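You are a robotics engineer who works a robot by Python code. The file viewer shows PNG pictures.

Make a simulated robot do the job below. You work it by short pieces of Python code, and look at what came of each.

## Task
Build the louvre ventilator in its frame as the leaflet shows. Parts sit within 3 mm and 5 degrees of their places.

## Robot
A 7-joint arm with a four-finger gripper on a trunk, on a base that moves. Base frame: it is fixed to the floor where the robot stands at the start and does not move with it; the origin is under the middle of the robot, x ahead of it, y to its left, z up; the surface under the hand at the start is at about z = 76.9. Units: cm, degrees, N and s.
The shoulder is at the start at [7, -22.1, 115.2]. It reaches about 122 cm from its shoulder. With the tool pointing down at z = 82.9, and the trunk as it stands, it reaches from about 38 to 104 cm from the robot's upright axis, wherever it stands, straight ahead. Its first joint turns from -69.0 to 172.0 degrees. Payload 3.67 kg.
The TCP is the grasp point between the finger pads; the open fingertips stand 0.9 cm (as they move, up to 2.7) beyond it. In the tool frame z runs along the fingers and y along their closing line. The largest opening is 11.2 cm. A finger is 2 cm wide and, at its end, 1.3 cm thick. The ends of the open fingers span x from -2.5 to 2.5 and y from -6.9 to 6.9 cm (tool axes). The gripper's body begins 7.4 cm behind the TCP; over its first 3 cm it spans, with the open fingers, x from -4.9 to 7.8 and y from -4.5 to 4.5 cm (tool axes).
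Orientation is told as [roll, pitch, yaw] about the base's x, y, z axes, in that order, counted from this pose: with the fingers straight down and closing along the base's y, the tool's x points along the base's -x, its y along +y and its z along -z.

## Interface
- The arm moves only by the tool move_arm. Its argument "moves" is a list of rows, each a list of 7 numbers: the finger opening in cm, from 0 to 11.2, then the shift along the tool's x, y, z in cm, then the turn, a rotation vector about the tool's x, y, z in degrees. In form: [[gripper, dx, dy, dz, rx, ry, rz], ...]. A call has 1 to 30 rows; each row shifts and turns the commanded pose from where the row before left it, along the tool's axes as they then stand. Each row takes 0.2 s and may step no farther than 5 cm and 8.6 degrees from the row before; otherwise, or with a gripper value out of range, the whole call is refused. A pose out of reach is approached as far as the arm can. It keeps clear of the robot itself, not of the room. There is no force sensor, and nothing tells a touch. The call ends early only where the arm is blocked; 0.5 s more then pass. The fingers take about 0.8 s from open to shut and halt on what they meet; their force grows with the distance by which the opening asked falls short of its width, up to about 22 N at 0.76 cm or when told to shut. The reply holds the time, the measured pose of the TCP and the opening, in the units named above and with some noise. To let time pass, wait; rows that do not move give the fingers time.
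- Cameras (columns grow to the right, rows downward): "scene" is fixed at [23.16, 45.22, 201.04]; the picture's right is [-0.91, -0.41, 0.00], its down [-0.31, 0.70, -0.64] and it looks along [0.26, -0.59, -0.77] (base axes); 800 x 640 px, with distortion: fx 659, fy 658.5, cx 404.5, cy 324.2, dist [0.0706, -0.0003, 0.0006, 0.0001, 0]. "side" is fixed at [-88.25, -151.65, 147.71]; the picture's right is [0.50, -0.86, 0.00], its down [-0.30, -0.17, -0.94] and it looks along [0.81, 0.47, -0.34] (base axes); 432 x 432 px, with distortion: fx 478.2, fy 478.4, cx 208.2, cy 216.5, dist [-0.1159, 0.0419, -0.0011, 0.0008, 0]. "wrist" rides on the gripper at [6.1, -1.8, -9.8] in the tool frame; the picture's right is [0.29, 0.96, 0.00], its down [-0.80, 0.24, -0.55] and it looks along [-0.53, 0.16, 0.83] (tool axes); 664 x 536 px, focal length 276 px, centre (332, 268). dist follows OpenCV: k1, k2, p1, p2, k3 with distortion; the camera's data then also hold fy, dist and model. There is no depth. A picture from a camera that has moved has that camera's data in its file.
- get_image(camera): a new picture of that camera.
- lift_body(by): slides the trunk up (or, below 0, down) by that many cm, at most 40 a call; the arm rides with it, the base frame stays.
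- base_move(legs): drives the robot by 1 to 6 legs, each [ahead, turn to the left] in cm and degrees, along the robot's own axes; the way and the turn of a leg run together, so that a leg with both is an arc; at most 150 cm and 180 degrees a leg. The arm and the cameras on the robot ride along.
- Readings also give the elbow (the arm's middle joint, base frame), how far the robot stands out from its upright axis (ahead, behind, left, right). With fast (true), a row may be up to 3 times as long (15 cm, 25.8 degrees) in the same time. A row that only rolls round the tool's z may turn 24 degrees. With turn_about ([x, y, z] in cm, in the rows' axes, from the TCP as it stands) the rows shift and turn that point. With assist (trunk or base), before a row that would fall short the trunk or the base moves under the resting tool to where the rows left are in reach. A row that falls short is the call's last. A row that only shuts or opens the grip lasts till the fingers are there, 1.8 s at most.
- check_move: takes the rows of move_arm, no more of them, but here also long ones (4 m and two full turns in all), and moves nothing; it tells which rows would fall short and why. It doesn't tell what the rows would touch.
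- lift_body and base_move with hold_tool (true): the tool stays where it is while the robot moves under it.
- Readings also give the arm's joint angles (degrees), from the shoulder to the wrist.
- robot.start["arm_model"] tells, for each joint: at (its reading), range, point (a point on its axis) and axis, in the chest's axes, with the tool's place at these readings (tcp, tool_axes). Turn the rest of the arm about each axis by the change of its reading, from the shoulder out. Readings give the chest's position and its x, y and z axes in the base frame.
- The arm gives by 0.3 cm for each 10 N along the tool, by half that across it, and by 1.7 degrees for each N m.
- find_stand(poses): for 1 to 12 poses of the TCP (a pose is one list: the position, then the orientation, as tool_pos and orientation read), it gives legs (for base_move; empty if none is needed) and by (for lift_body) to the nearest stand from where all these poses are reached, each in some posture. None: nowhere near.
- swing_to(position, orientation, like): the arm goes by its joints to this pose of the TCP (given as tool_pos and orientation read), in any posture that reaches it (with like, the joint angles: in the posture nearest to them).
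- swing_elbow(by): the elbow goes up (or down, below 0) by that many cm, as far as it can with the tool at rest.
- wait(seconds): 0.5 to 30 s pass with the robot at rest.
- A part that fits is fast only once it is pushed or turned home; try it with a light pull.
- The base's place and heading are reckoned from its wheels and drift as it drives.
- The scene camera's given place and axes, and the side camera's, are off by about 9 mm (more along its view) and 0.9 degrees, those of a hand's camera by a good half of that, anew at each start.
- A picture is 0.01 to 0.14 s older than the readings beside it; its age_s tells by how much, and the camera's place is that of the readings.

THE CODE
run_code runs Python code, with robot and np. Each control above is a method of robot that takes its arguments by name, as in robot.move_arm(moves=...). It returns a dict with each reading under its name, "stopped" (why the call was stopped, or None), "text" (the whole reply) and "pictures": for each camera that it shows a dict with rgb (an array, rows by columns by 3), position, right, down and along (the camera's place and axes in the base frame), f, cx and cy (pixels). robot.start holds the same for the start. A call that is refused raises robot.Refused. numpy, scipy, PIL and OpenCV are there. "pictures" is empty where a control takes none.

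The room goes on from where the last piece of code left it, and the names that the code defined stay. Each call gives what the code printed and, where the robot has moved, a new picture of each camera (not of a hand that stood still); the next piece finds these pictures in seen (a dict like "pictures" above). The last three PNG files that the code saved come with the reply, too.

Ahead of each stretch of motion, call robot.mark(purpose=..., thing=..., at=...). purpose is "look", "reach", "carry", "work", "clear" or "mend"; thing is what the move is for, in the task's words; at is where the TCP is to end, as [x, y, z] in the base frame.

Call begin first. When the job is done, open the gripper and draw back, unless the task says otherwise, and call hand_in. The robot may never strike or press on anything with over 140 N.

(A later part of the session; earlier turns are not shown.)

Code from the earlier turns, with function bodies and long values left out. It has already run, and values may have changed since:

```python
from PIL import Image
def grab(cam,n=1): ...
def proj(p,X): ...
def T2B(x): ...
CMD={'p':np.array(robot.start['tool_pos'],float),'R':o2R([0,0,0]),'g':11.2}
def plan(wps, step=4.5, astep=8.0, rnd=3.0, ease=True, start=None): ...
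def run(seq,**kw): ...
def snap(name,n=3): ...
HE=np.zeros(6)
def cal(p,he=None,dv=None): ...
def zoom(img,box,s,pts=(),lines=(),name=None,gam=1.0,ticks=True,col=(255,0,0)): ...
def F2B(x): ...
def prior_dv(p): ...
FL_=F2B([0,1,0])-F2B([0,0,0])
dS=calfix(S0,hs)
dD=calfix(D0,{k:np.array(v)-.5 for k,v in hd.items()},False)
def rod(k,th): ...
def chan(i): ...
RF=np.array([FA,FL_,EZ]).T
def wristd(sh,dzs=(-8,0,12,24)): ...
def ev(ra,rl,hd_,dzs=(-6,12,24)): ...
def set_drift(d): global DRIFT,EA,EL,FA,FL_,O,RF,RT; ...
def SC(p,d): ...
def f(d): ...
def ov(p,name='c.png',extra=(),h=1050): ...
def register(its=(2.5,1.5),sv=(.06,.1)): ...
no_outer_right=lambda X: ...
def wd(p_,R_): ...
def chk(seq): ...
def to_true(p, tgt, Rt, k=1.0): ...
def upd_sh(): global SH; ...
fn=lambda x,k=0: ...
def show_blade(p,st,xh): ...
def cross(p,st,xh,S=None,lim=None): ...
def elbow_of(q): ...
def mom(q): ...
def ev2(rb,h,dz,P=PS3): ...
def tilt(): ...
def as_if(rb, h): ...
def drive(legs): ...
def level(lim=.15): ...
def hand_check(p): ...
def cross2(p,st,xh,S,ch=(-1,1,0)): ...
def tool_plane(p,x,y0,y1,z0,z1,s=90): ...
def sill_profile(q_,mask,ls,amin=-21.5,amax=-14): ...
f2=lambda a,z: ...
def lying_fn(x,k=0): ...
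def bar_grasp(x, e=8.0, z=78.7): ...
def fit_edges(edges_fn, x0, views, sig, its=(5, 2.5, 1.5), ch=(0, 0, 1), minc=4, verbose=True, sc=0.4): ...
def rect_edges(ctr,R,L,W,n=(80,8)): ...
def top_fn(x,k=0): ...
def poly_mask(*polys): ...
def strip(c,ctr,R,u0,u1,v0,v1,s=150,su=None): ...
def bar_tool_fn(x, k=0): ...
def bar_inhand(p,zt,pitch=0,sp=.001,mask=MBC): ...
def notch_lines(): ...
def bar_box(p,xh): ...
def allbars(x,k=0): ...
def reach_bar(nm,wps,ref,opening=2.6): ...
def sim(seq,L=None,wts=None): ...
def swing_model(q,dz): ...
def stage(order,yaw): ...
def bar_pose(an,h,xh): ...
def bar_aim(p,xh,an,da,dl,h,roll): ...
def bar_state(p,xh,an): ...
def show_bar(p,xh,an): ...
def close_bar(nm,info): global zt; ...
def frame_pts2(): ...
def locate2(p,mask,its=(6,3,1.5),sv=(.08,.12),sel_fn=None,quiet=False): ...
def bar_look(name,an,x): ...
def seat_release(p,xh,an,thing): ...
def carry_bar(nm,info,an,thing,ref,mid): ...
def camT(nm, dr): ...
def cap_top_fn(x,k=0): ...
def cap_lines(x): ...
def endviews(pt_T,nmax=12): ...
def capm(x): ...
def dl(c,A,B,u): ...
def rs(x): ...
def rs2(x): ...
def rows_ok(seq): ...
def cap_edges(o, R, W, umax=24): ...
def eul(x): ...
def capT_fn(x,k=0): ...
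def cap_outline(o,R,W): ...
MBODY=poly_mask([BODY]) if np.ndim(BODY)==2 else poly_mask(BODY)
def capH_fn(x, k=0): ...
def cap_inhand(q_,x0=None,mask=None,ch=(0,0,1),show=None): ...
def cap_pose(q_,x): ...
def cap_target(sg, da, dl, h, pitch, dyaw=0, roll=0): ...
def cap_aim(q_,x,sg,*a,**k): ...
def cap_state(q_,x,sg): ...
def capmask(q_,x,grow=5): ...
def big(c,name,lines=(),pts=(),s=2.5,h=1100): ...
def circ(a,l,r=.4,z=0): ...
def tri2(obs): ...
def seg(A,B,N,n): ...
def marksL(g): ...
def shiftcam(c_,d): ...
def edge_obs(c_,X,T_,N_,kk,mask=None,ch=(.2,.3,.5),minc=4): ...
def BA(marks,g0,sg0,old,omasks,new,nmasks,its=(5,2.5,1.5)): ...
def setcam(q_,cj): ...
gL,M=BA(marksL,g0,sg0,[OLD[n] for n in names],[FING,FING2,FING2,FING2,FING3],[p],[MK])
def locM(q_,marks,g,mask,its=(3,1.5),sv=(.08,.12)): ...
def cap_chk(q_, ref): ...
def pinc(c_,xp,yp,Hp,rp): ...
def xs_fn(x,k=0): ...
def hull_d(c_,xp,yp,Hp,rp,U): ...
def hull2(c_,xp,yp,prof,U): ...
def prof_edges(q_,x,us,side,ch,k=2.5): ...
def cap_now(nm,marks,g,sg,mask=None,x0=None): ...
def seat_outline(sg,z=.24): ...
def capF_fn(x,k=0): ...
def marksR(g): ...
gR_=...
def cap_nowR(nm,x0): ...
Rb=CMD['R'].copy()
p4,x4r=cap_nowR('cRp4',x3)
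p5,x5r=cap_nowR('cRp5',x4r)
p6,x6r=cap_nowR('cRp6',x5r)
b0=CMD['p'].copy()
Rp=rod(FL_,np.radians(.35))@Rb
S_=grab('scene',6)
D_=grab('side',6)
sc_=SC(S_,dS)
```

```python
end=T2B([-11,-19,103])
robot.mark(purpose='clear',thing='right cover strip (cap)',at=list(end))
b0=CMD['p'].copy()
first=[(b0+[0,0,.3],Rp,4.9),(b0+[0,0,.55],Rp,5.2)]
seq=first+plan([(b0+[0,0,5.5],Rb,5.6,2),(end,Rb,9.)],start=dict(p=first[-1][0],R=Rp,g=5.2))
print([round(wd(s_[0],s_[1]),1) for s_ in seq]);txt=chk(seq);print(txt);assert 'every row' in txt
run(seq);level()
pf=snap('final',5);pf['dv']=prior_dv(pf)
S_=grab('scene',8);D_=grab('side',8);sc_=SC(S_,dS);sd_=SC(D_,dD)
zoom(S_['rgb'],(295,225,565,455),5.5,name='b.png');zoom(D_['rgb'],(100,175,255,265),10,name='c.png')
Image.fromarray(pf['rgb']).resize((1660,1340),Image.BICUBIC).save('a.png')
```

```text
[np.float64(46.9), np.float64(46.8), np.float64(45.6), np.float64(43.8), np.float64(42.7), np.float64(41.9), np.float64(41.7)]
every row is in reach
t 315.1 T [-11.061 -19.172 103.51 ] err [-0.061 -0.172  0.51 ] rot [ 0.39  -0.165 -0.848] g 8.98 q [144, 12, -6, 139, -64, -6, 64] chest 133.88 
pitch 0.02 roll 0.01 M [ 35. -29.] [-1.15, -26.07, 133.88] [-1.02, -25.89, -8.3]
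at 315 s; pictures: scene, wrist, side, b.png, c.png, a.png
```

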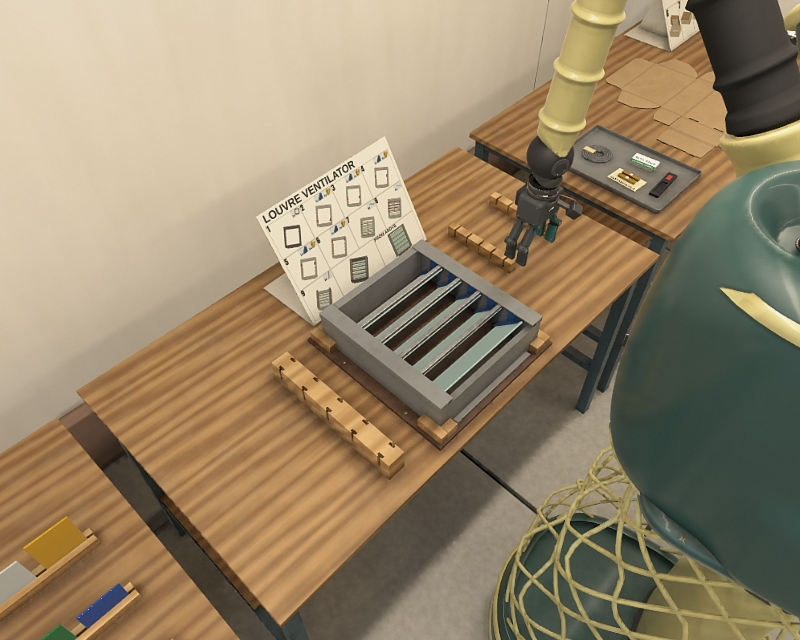

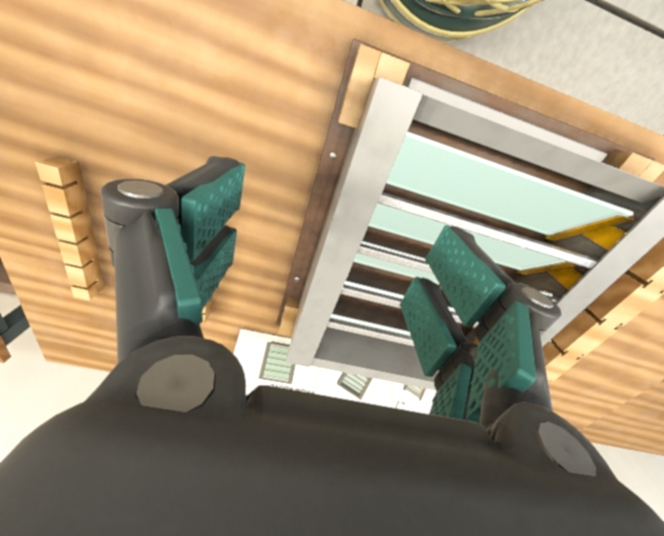

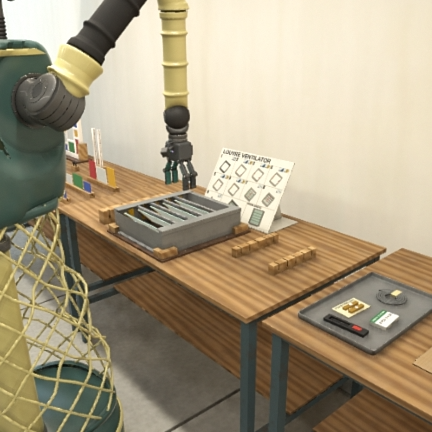

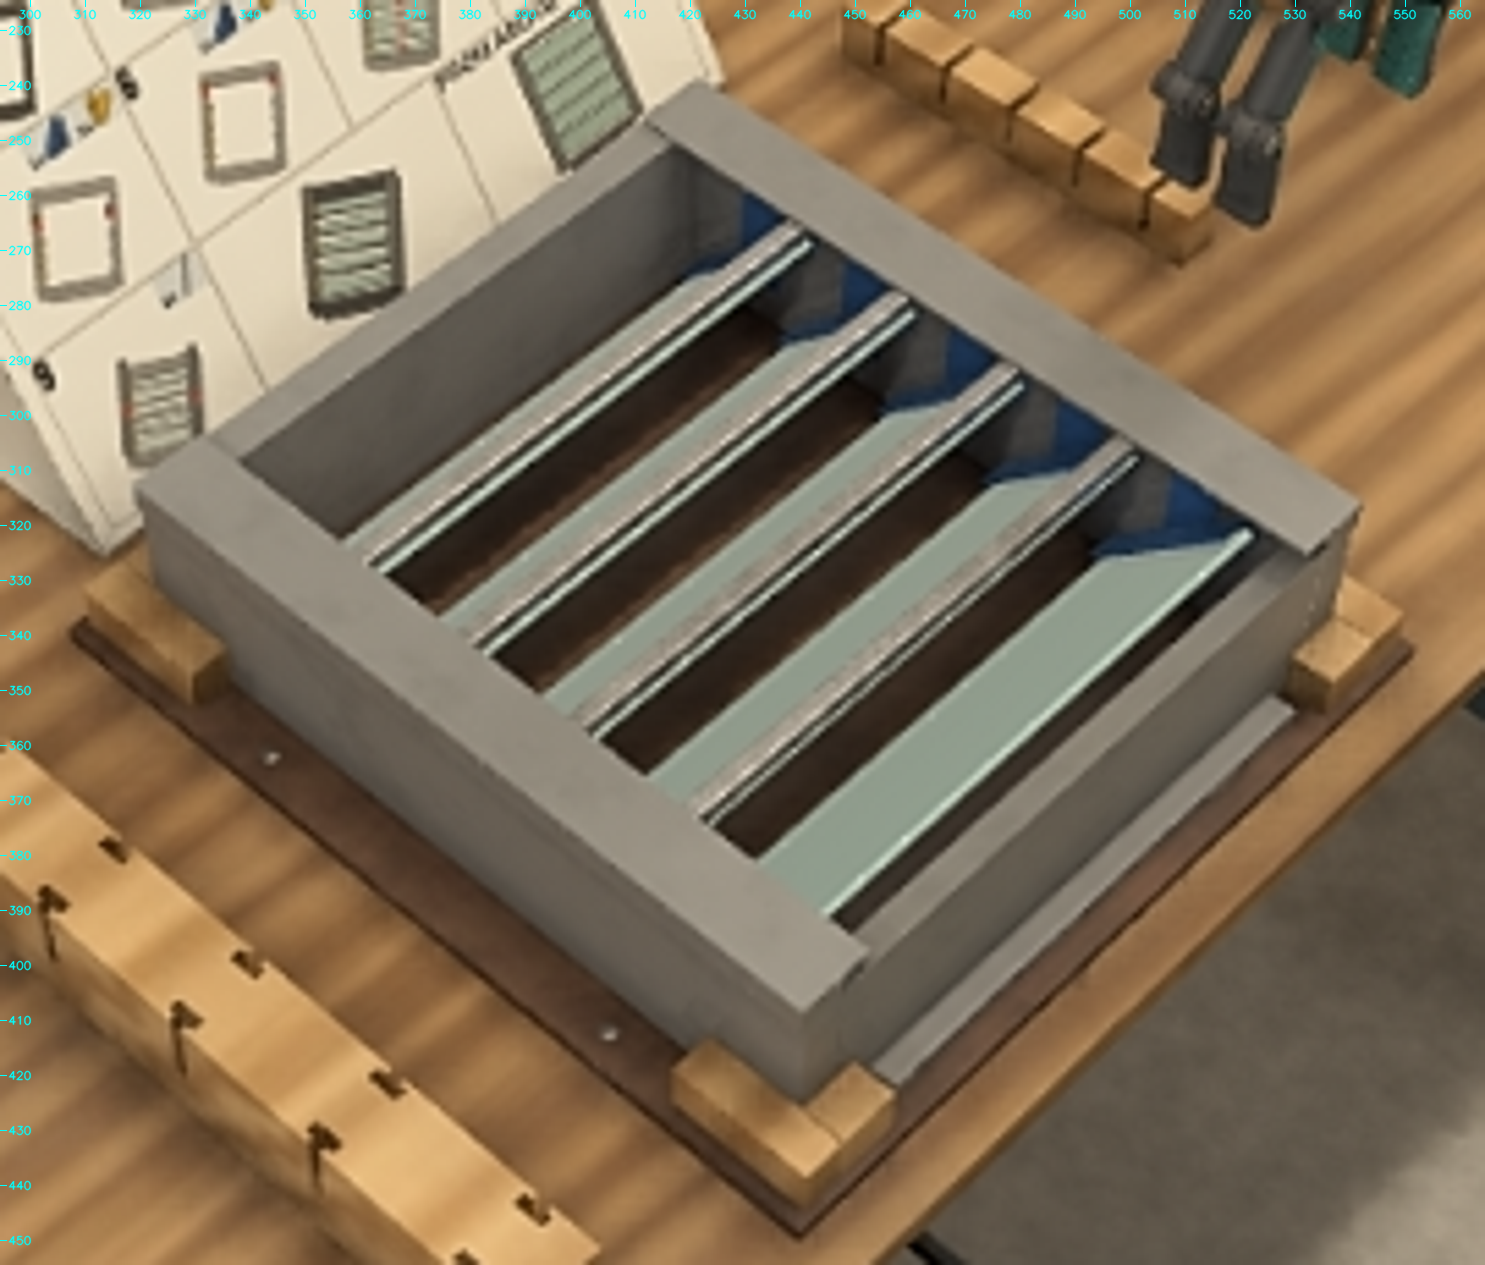

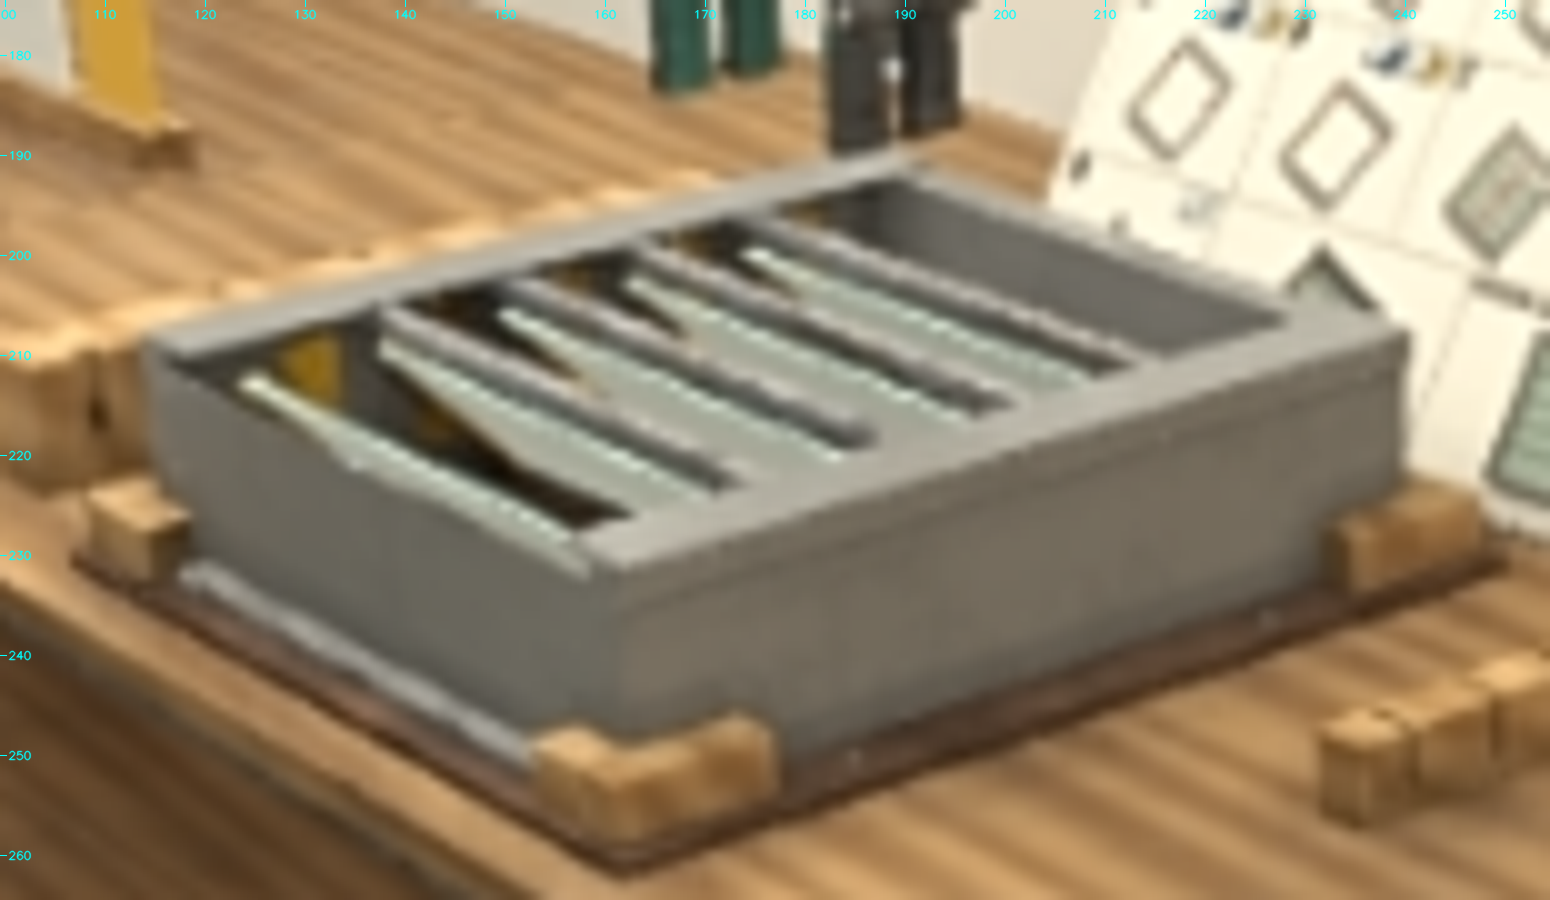

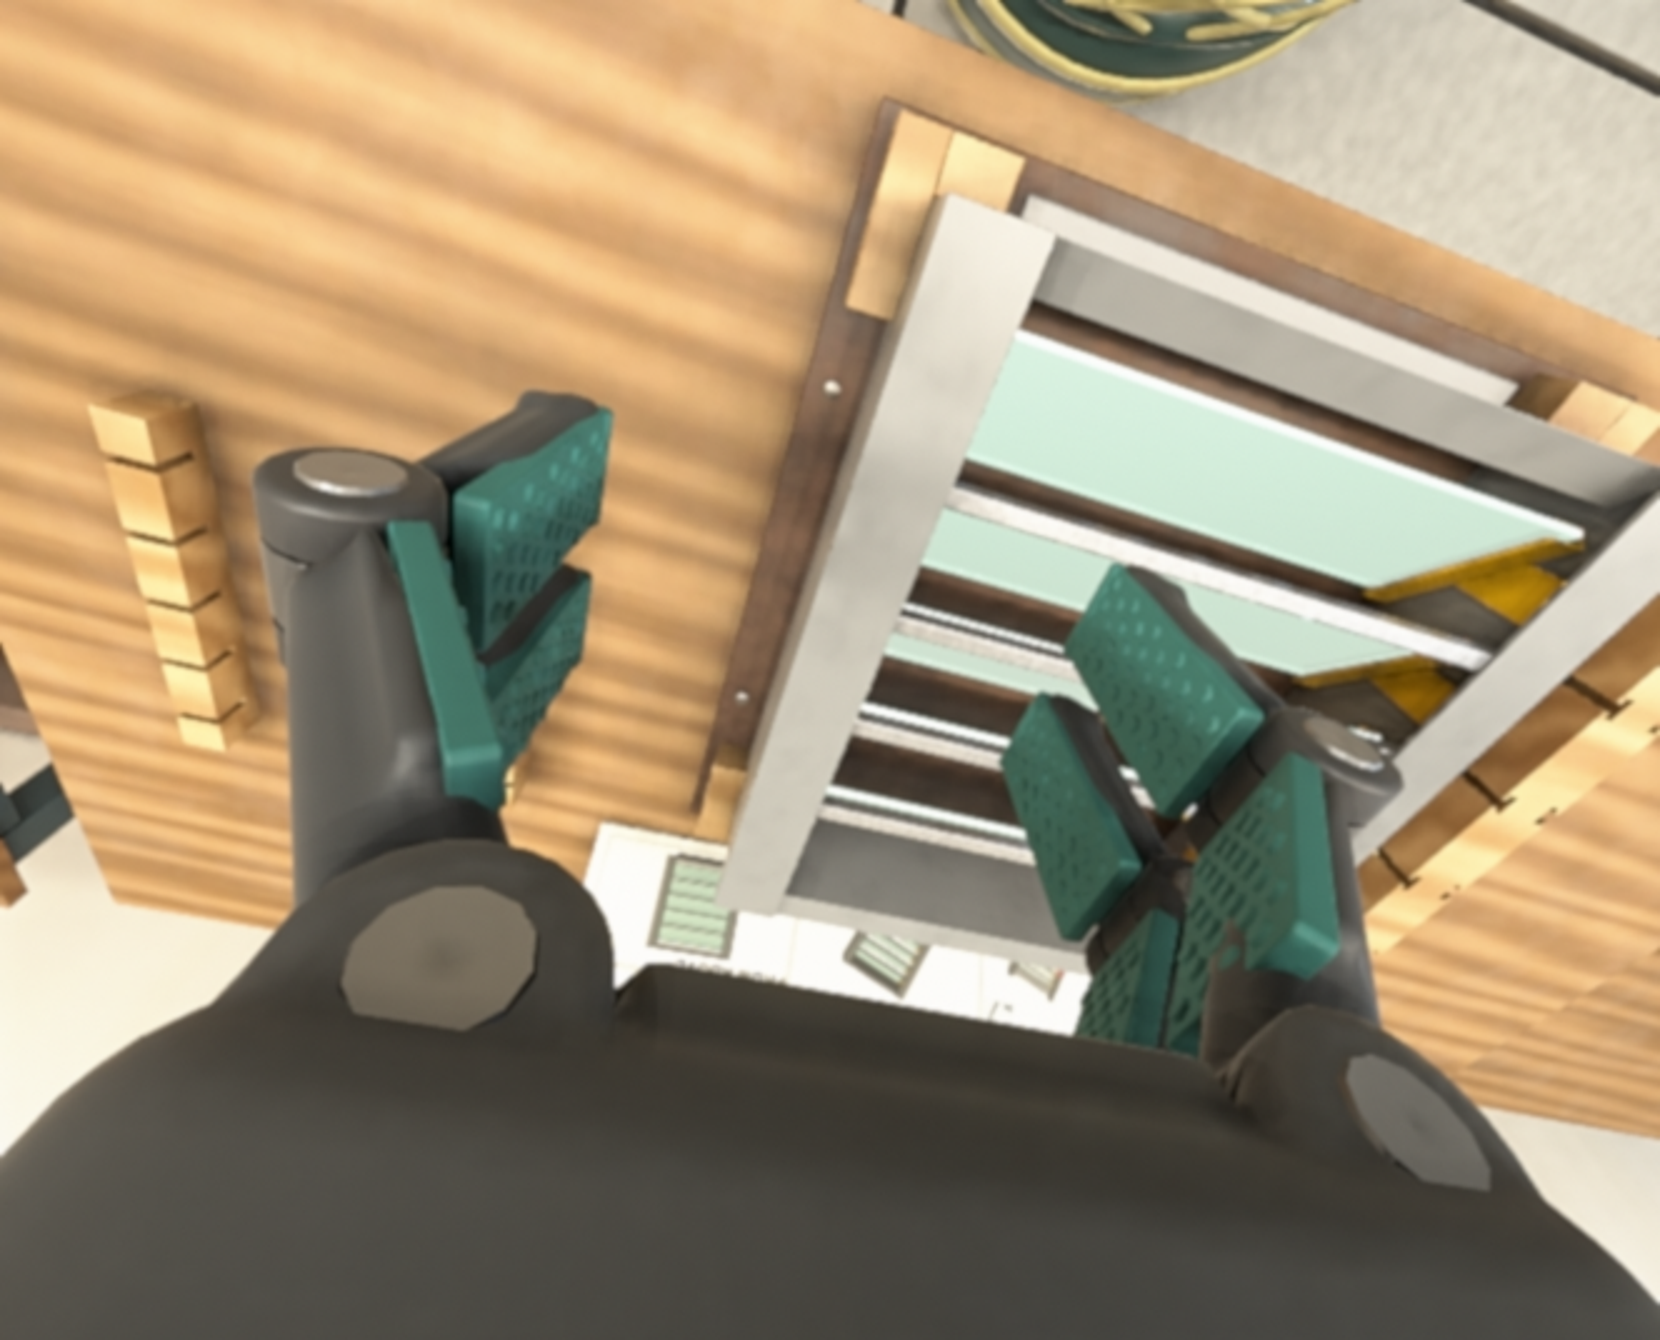

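```python
def both(g):
    a=marksR(gR_);b=marksL(gL);return [np.vstack([u,v]) for u,v in zip(a,b)]
MF=MBODY|poly_mask([[100,150],[250,150],[240,270],[205,345],[110,360]],[[445,220],[565,290],[555,410],[430,415],[395,300]])
locM(pf,both,None,MF|poly_mask([[370,-5],[545,-5],[470,45],[380,20]]))
cf=cal(pf,HE,pf['dv'])
# the right cap's corners, from the wrist and the scene picture
big(cf,'a.png',[seat_outline(-1),seat_outline(1)],h=1000)
s0=robot.start['pictures']['scene']['rgb'];d0=robot.start['pictures']['side']['rgb']
Image.fromarray(np.hstack([s0,S_['rgb']])).save('b.png')
df=np.abs(s0.astype(float)/s0.mean()-S_['rgb'].astype(float)/S_['rgb'].mean()).mean(2)
Image.fromarray(np.clip(df*400,0,255).astype(np.uint8)).resize((1200,960)).save('c.png')
```

```text
locM 214 0.16 [ 0.018 -0.007  0.028  0.206 -0.166 -0.035]
at 315 s; pictures: a.png, b.png, c.png
```

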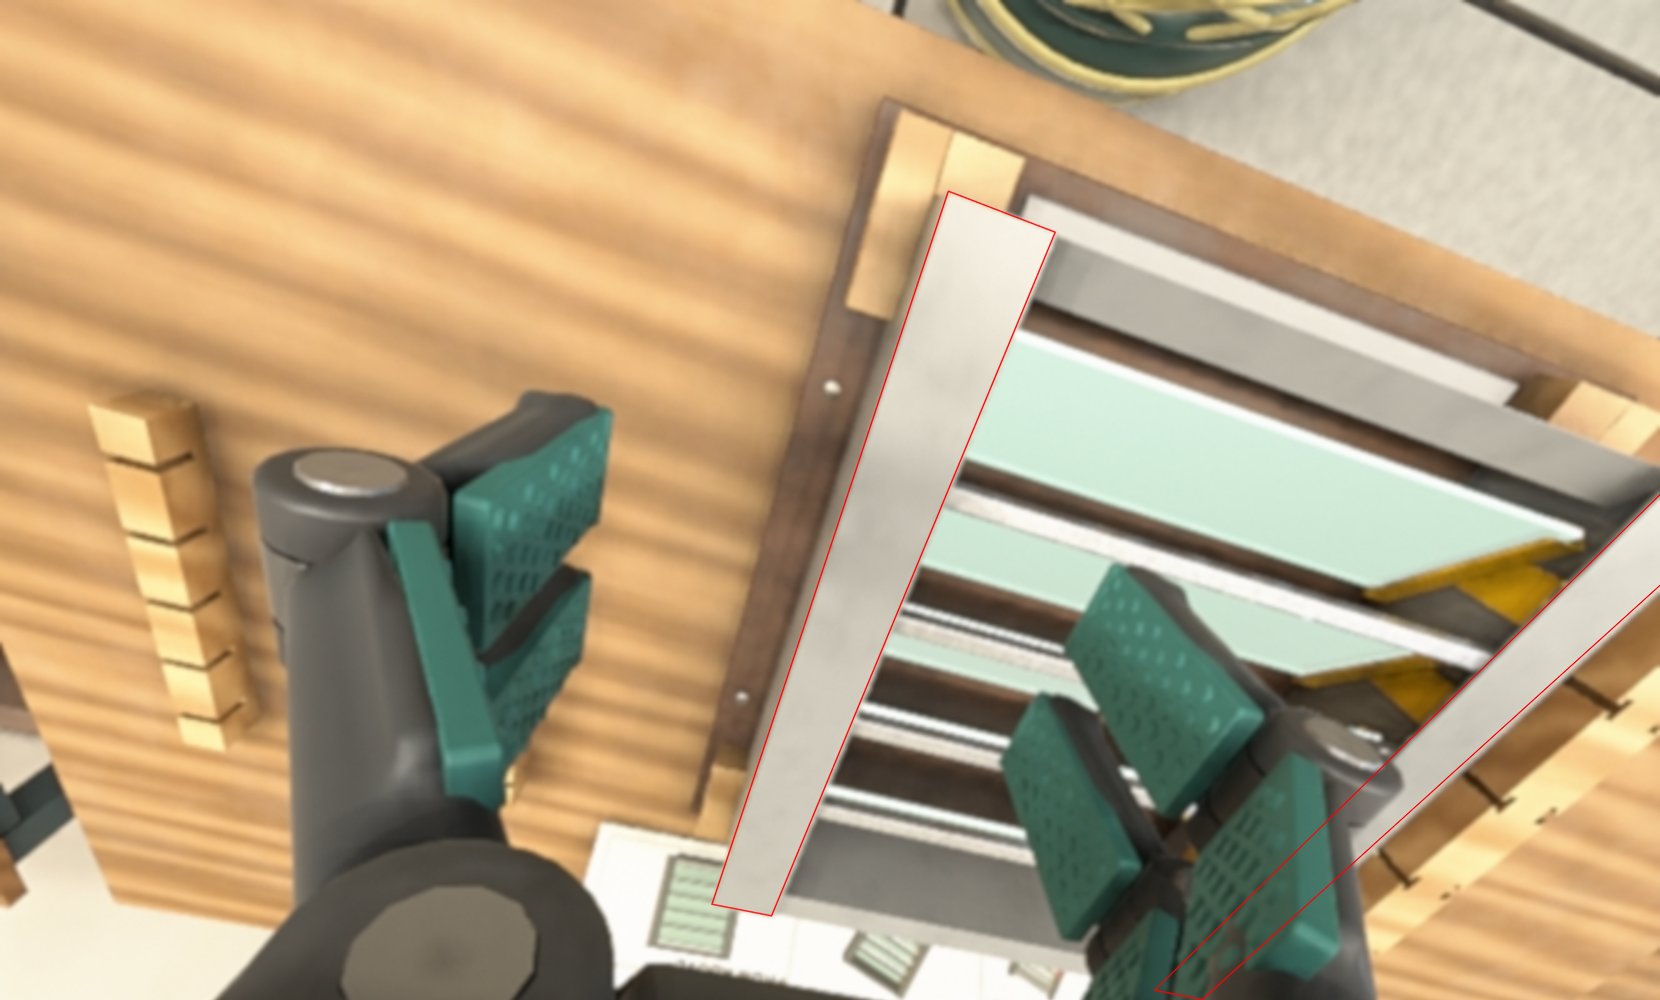

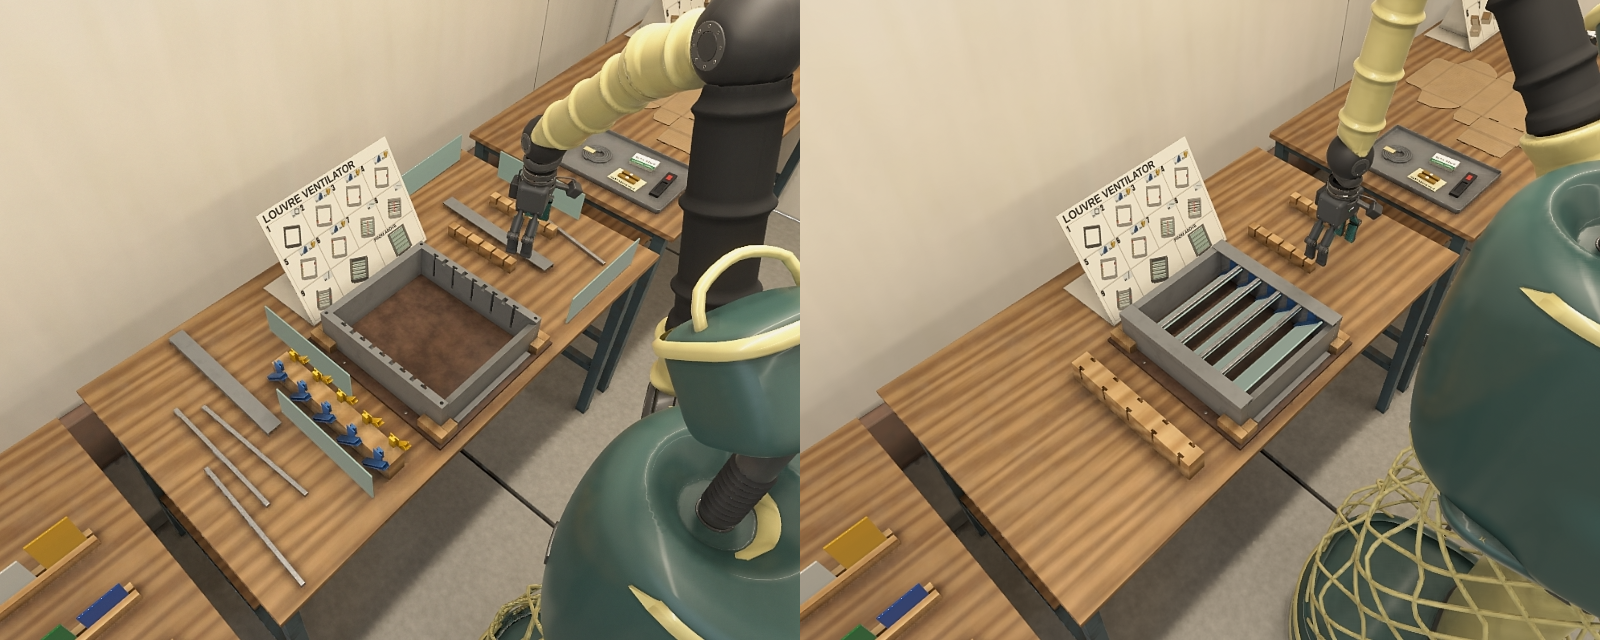

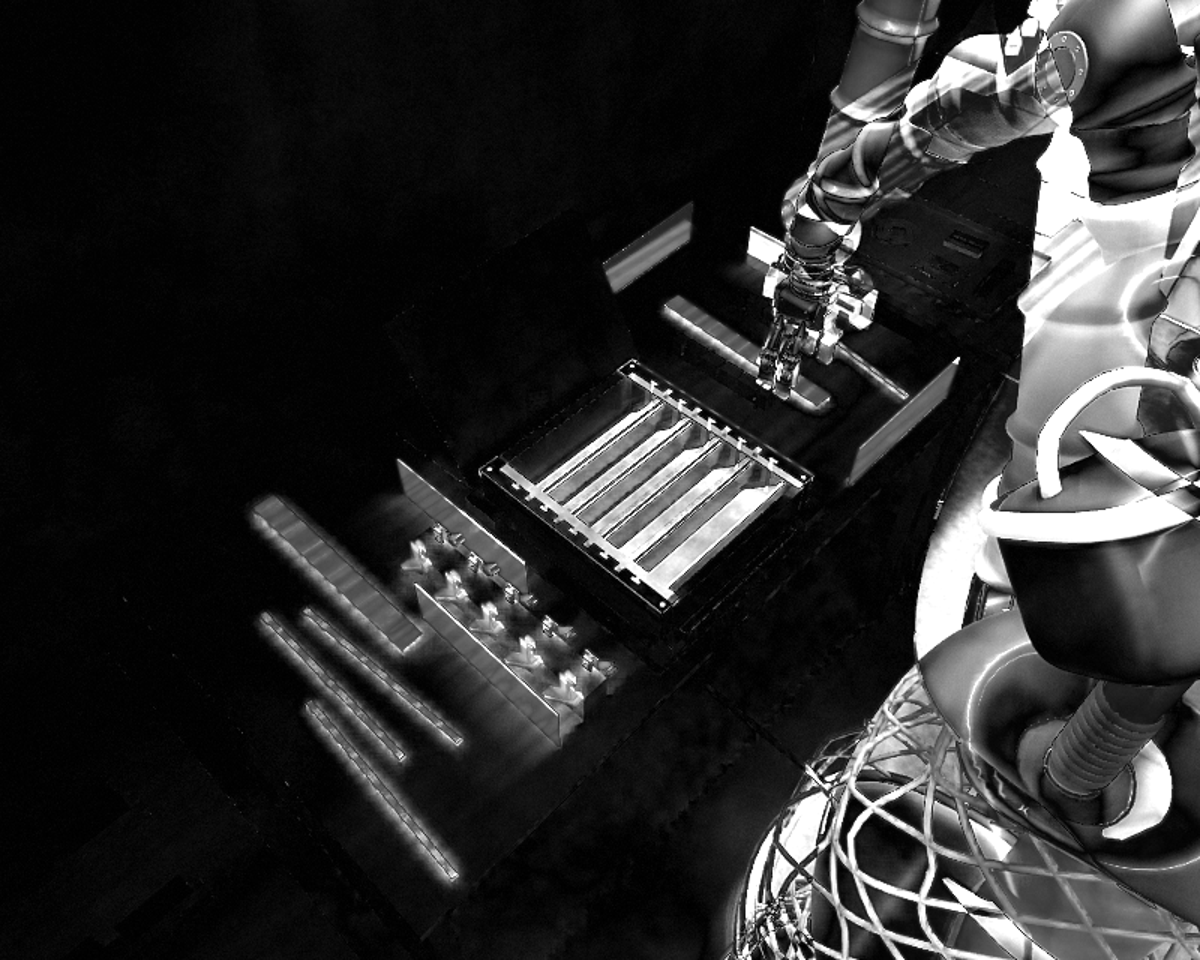

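Request:
hand_in()

```text
Handed in.
```

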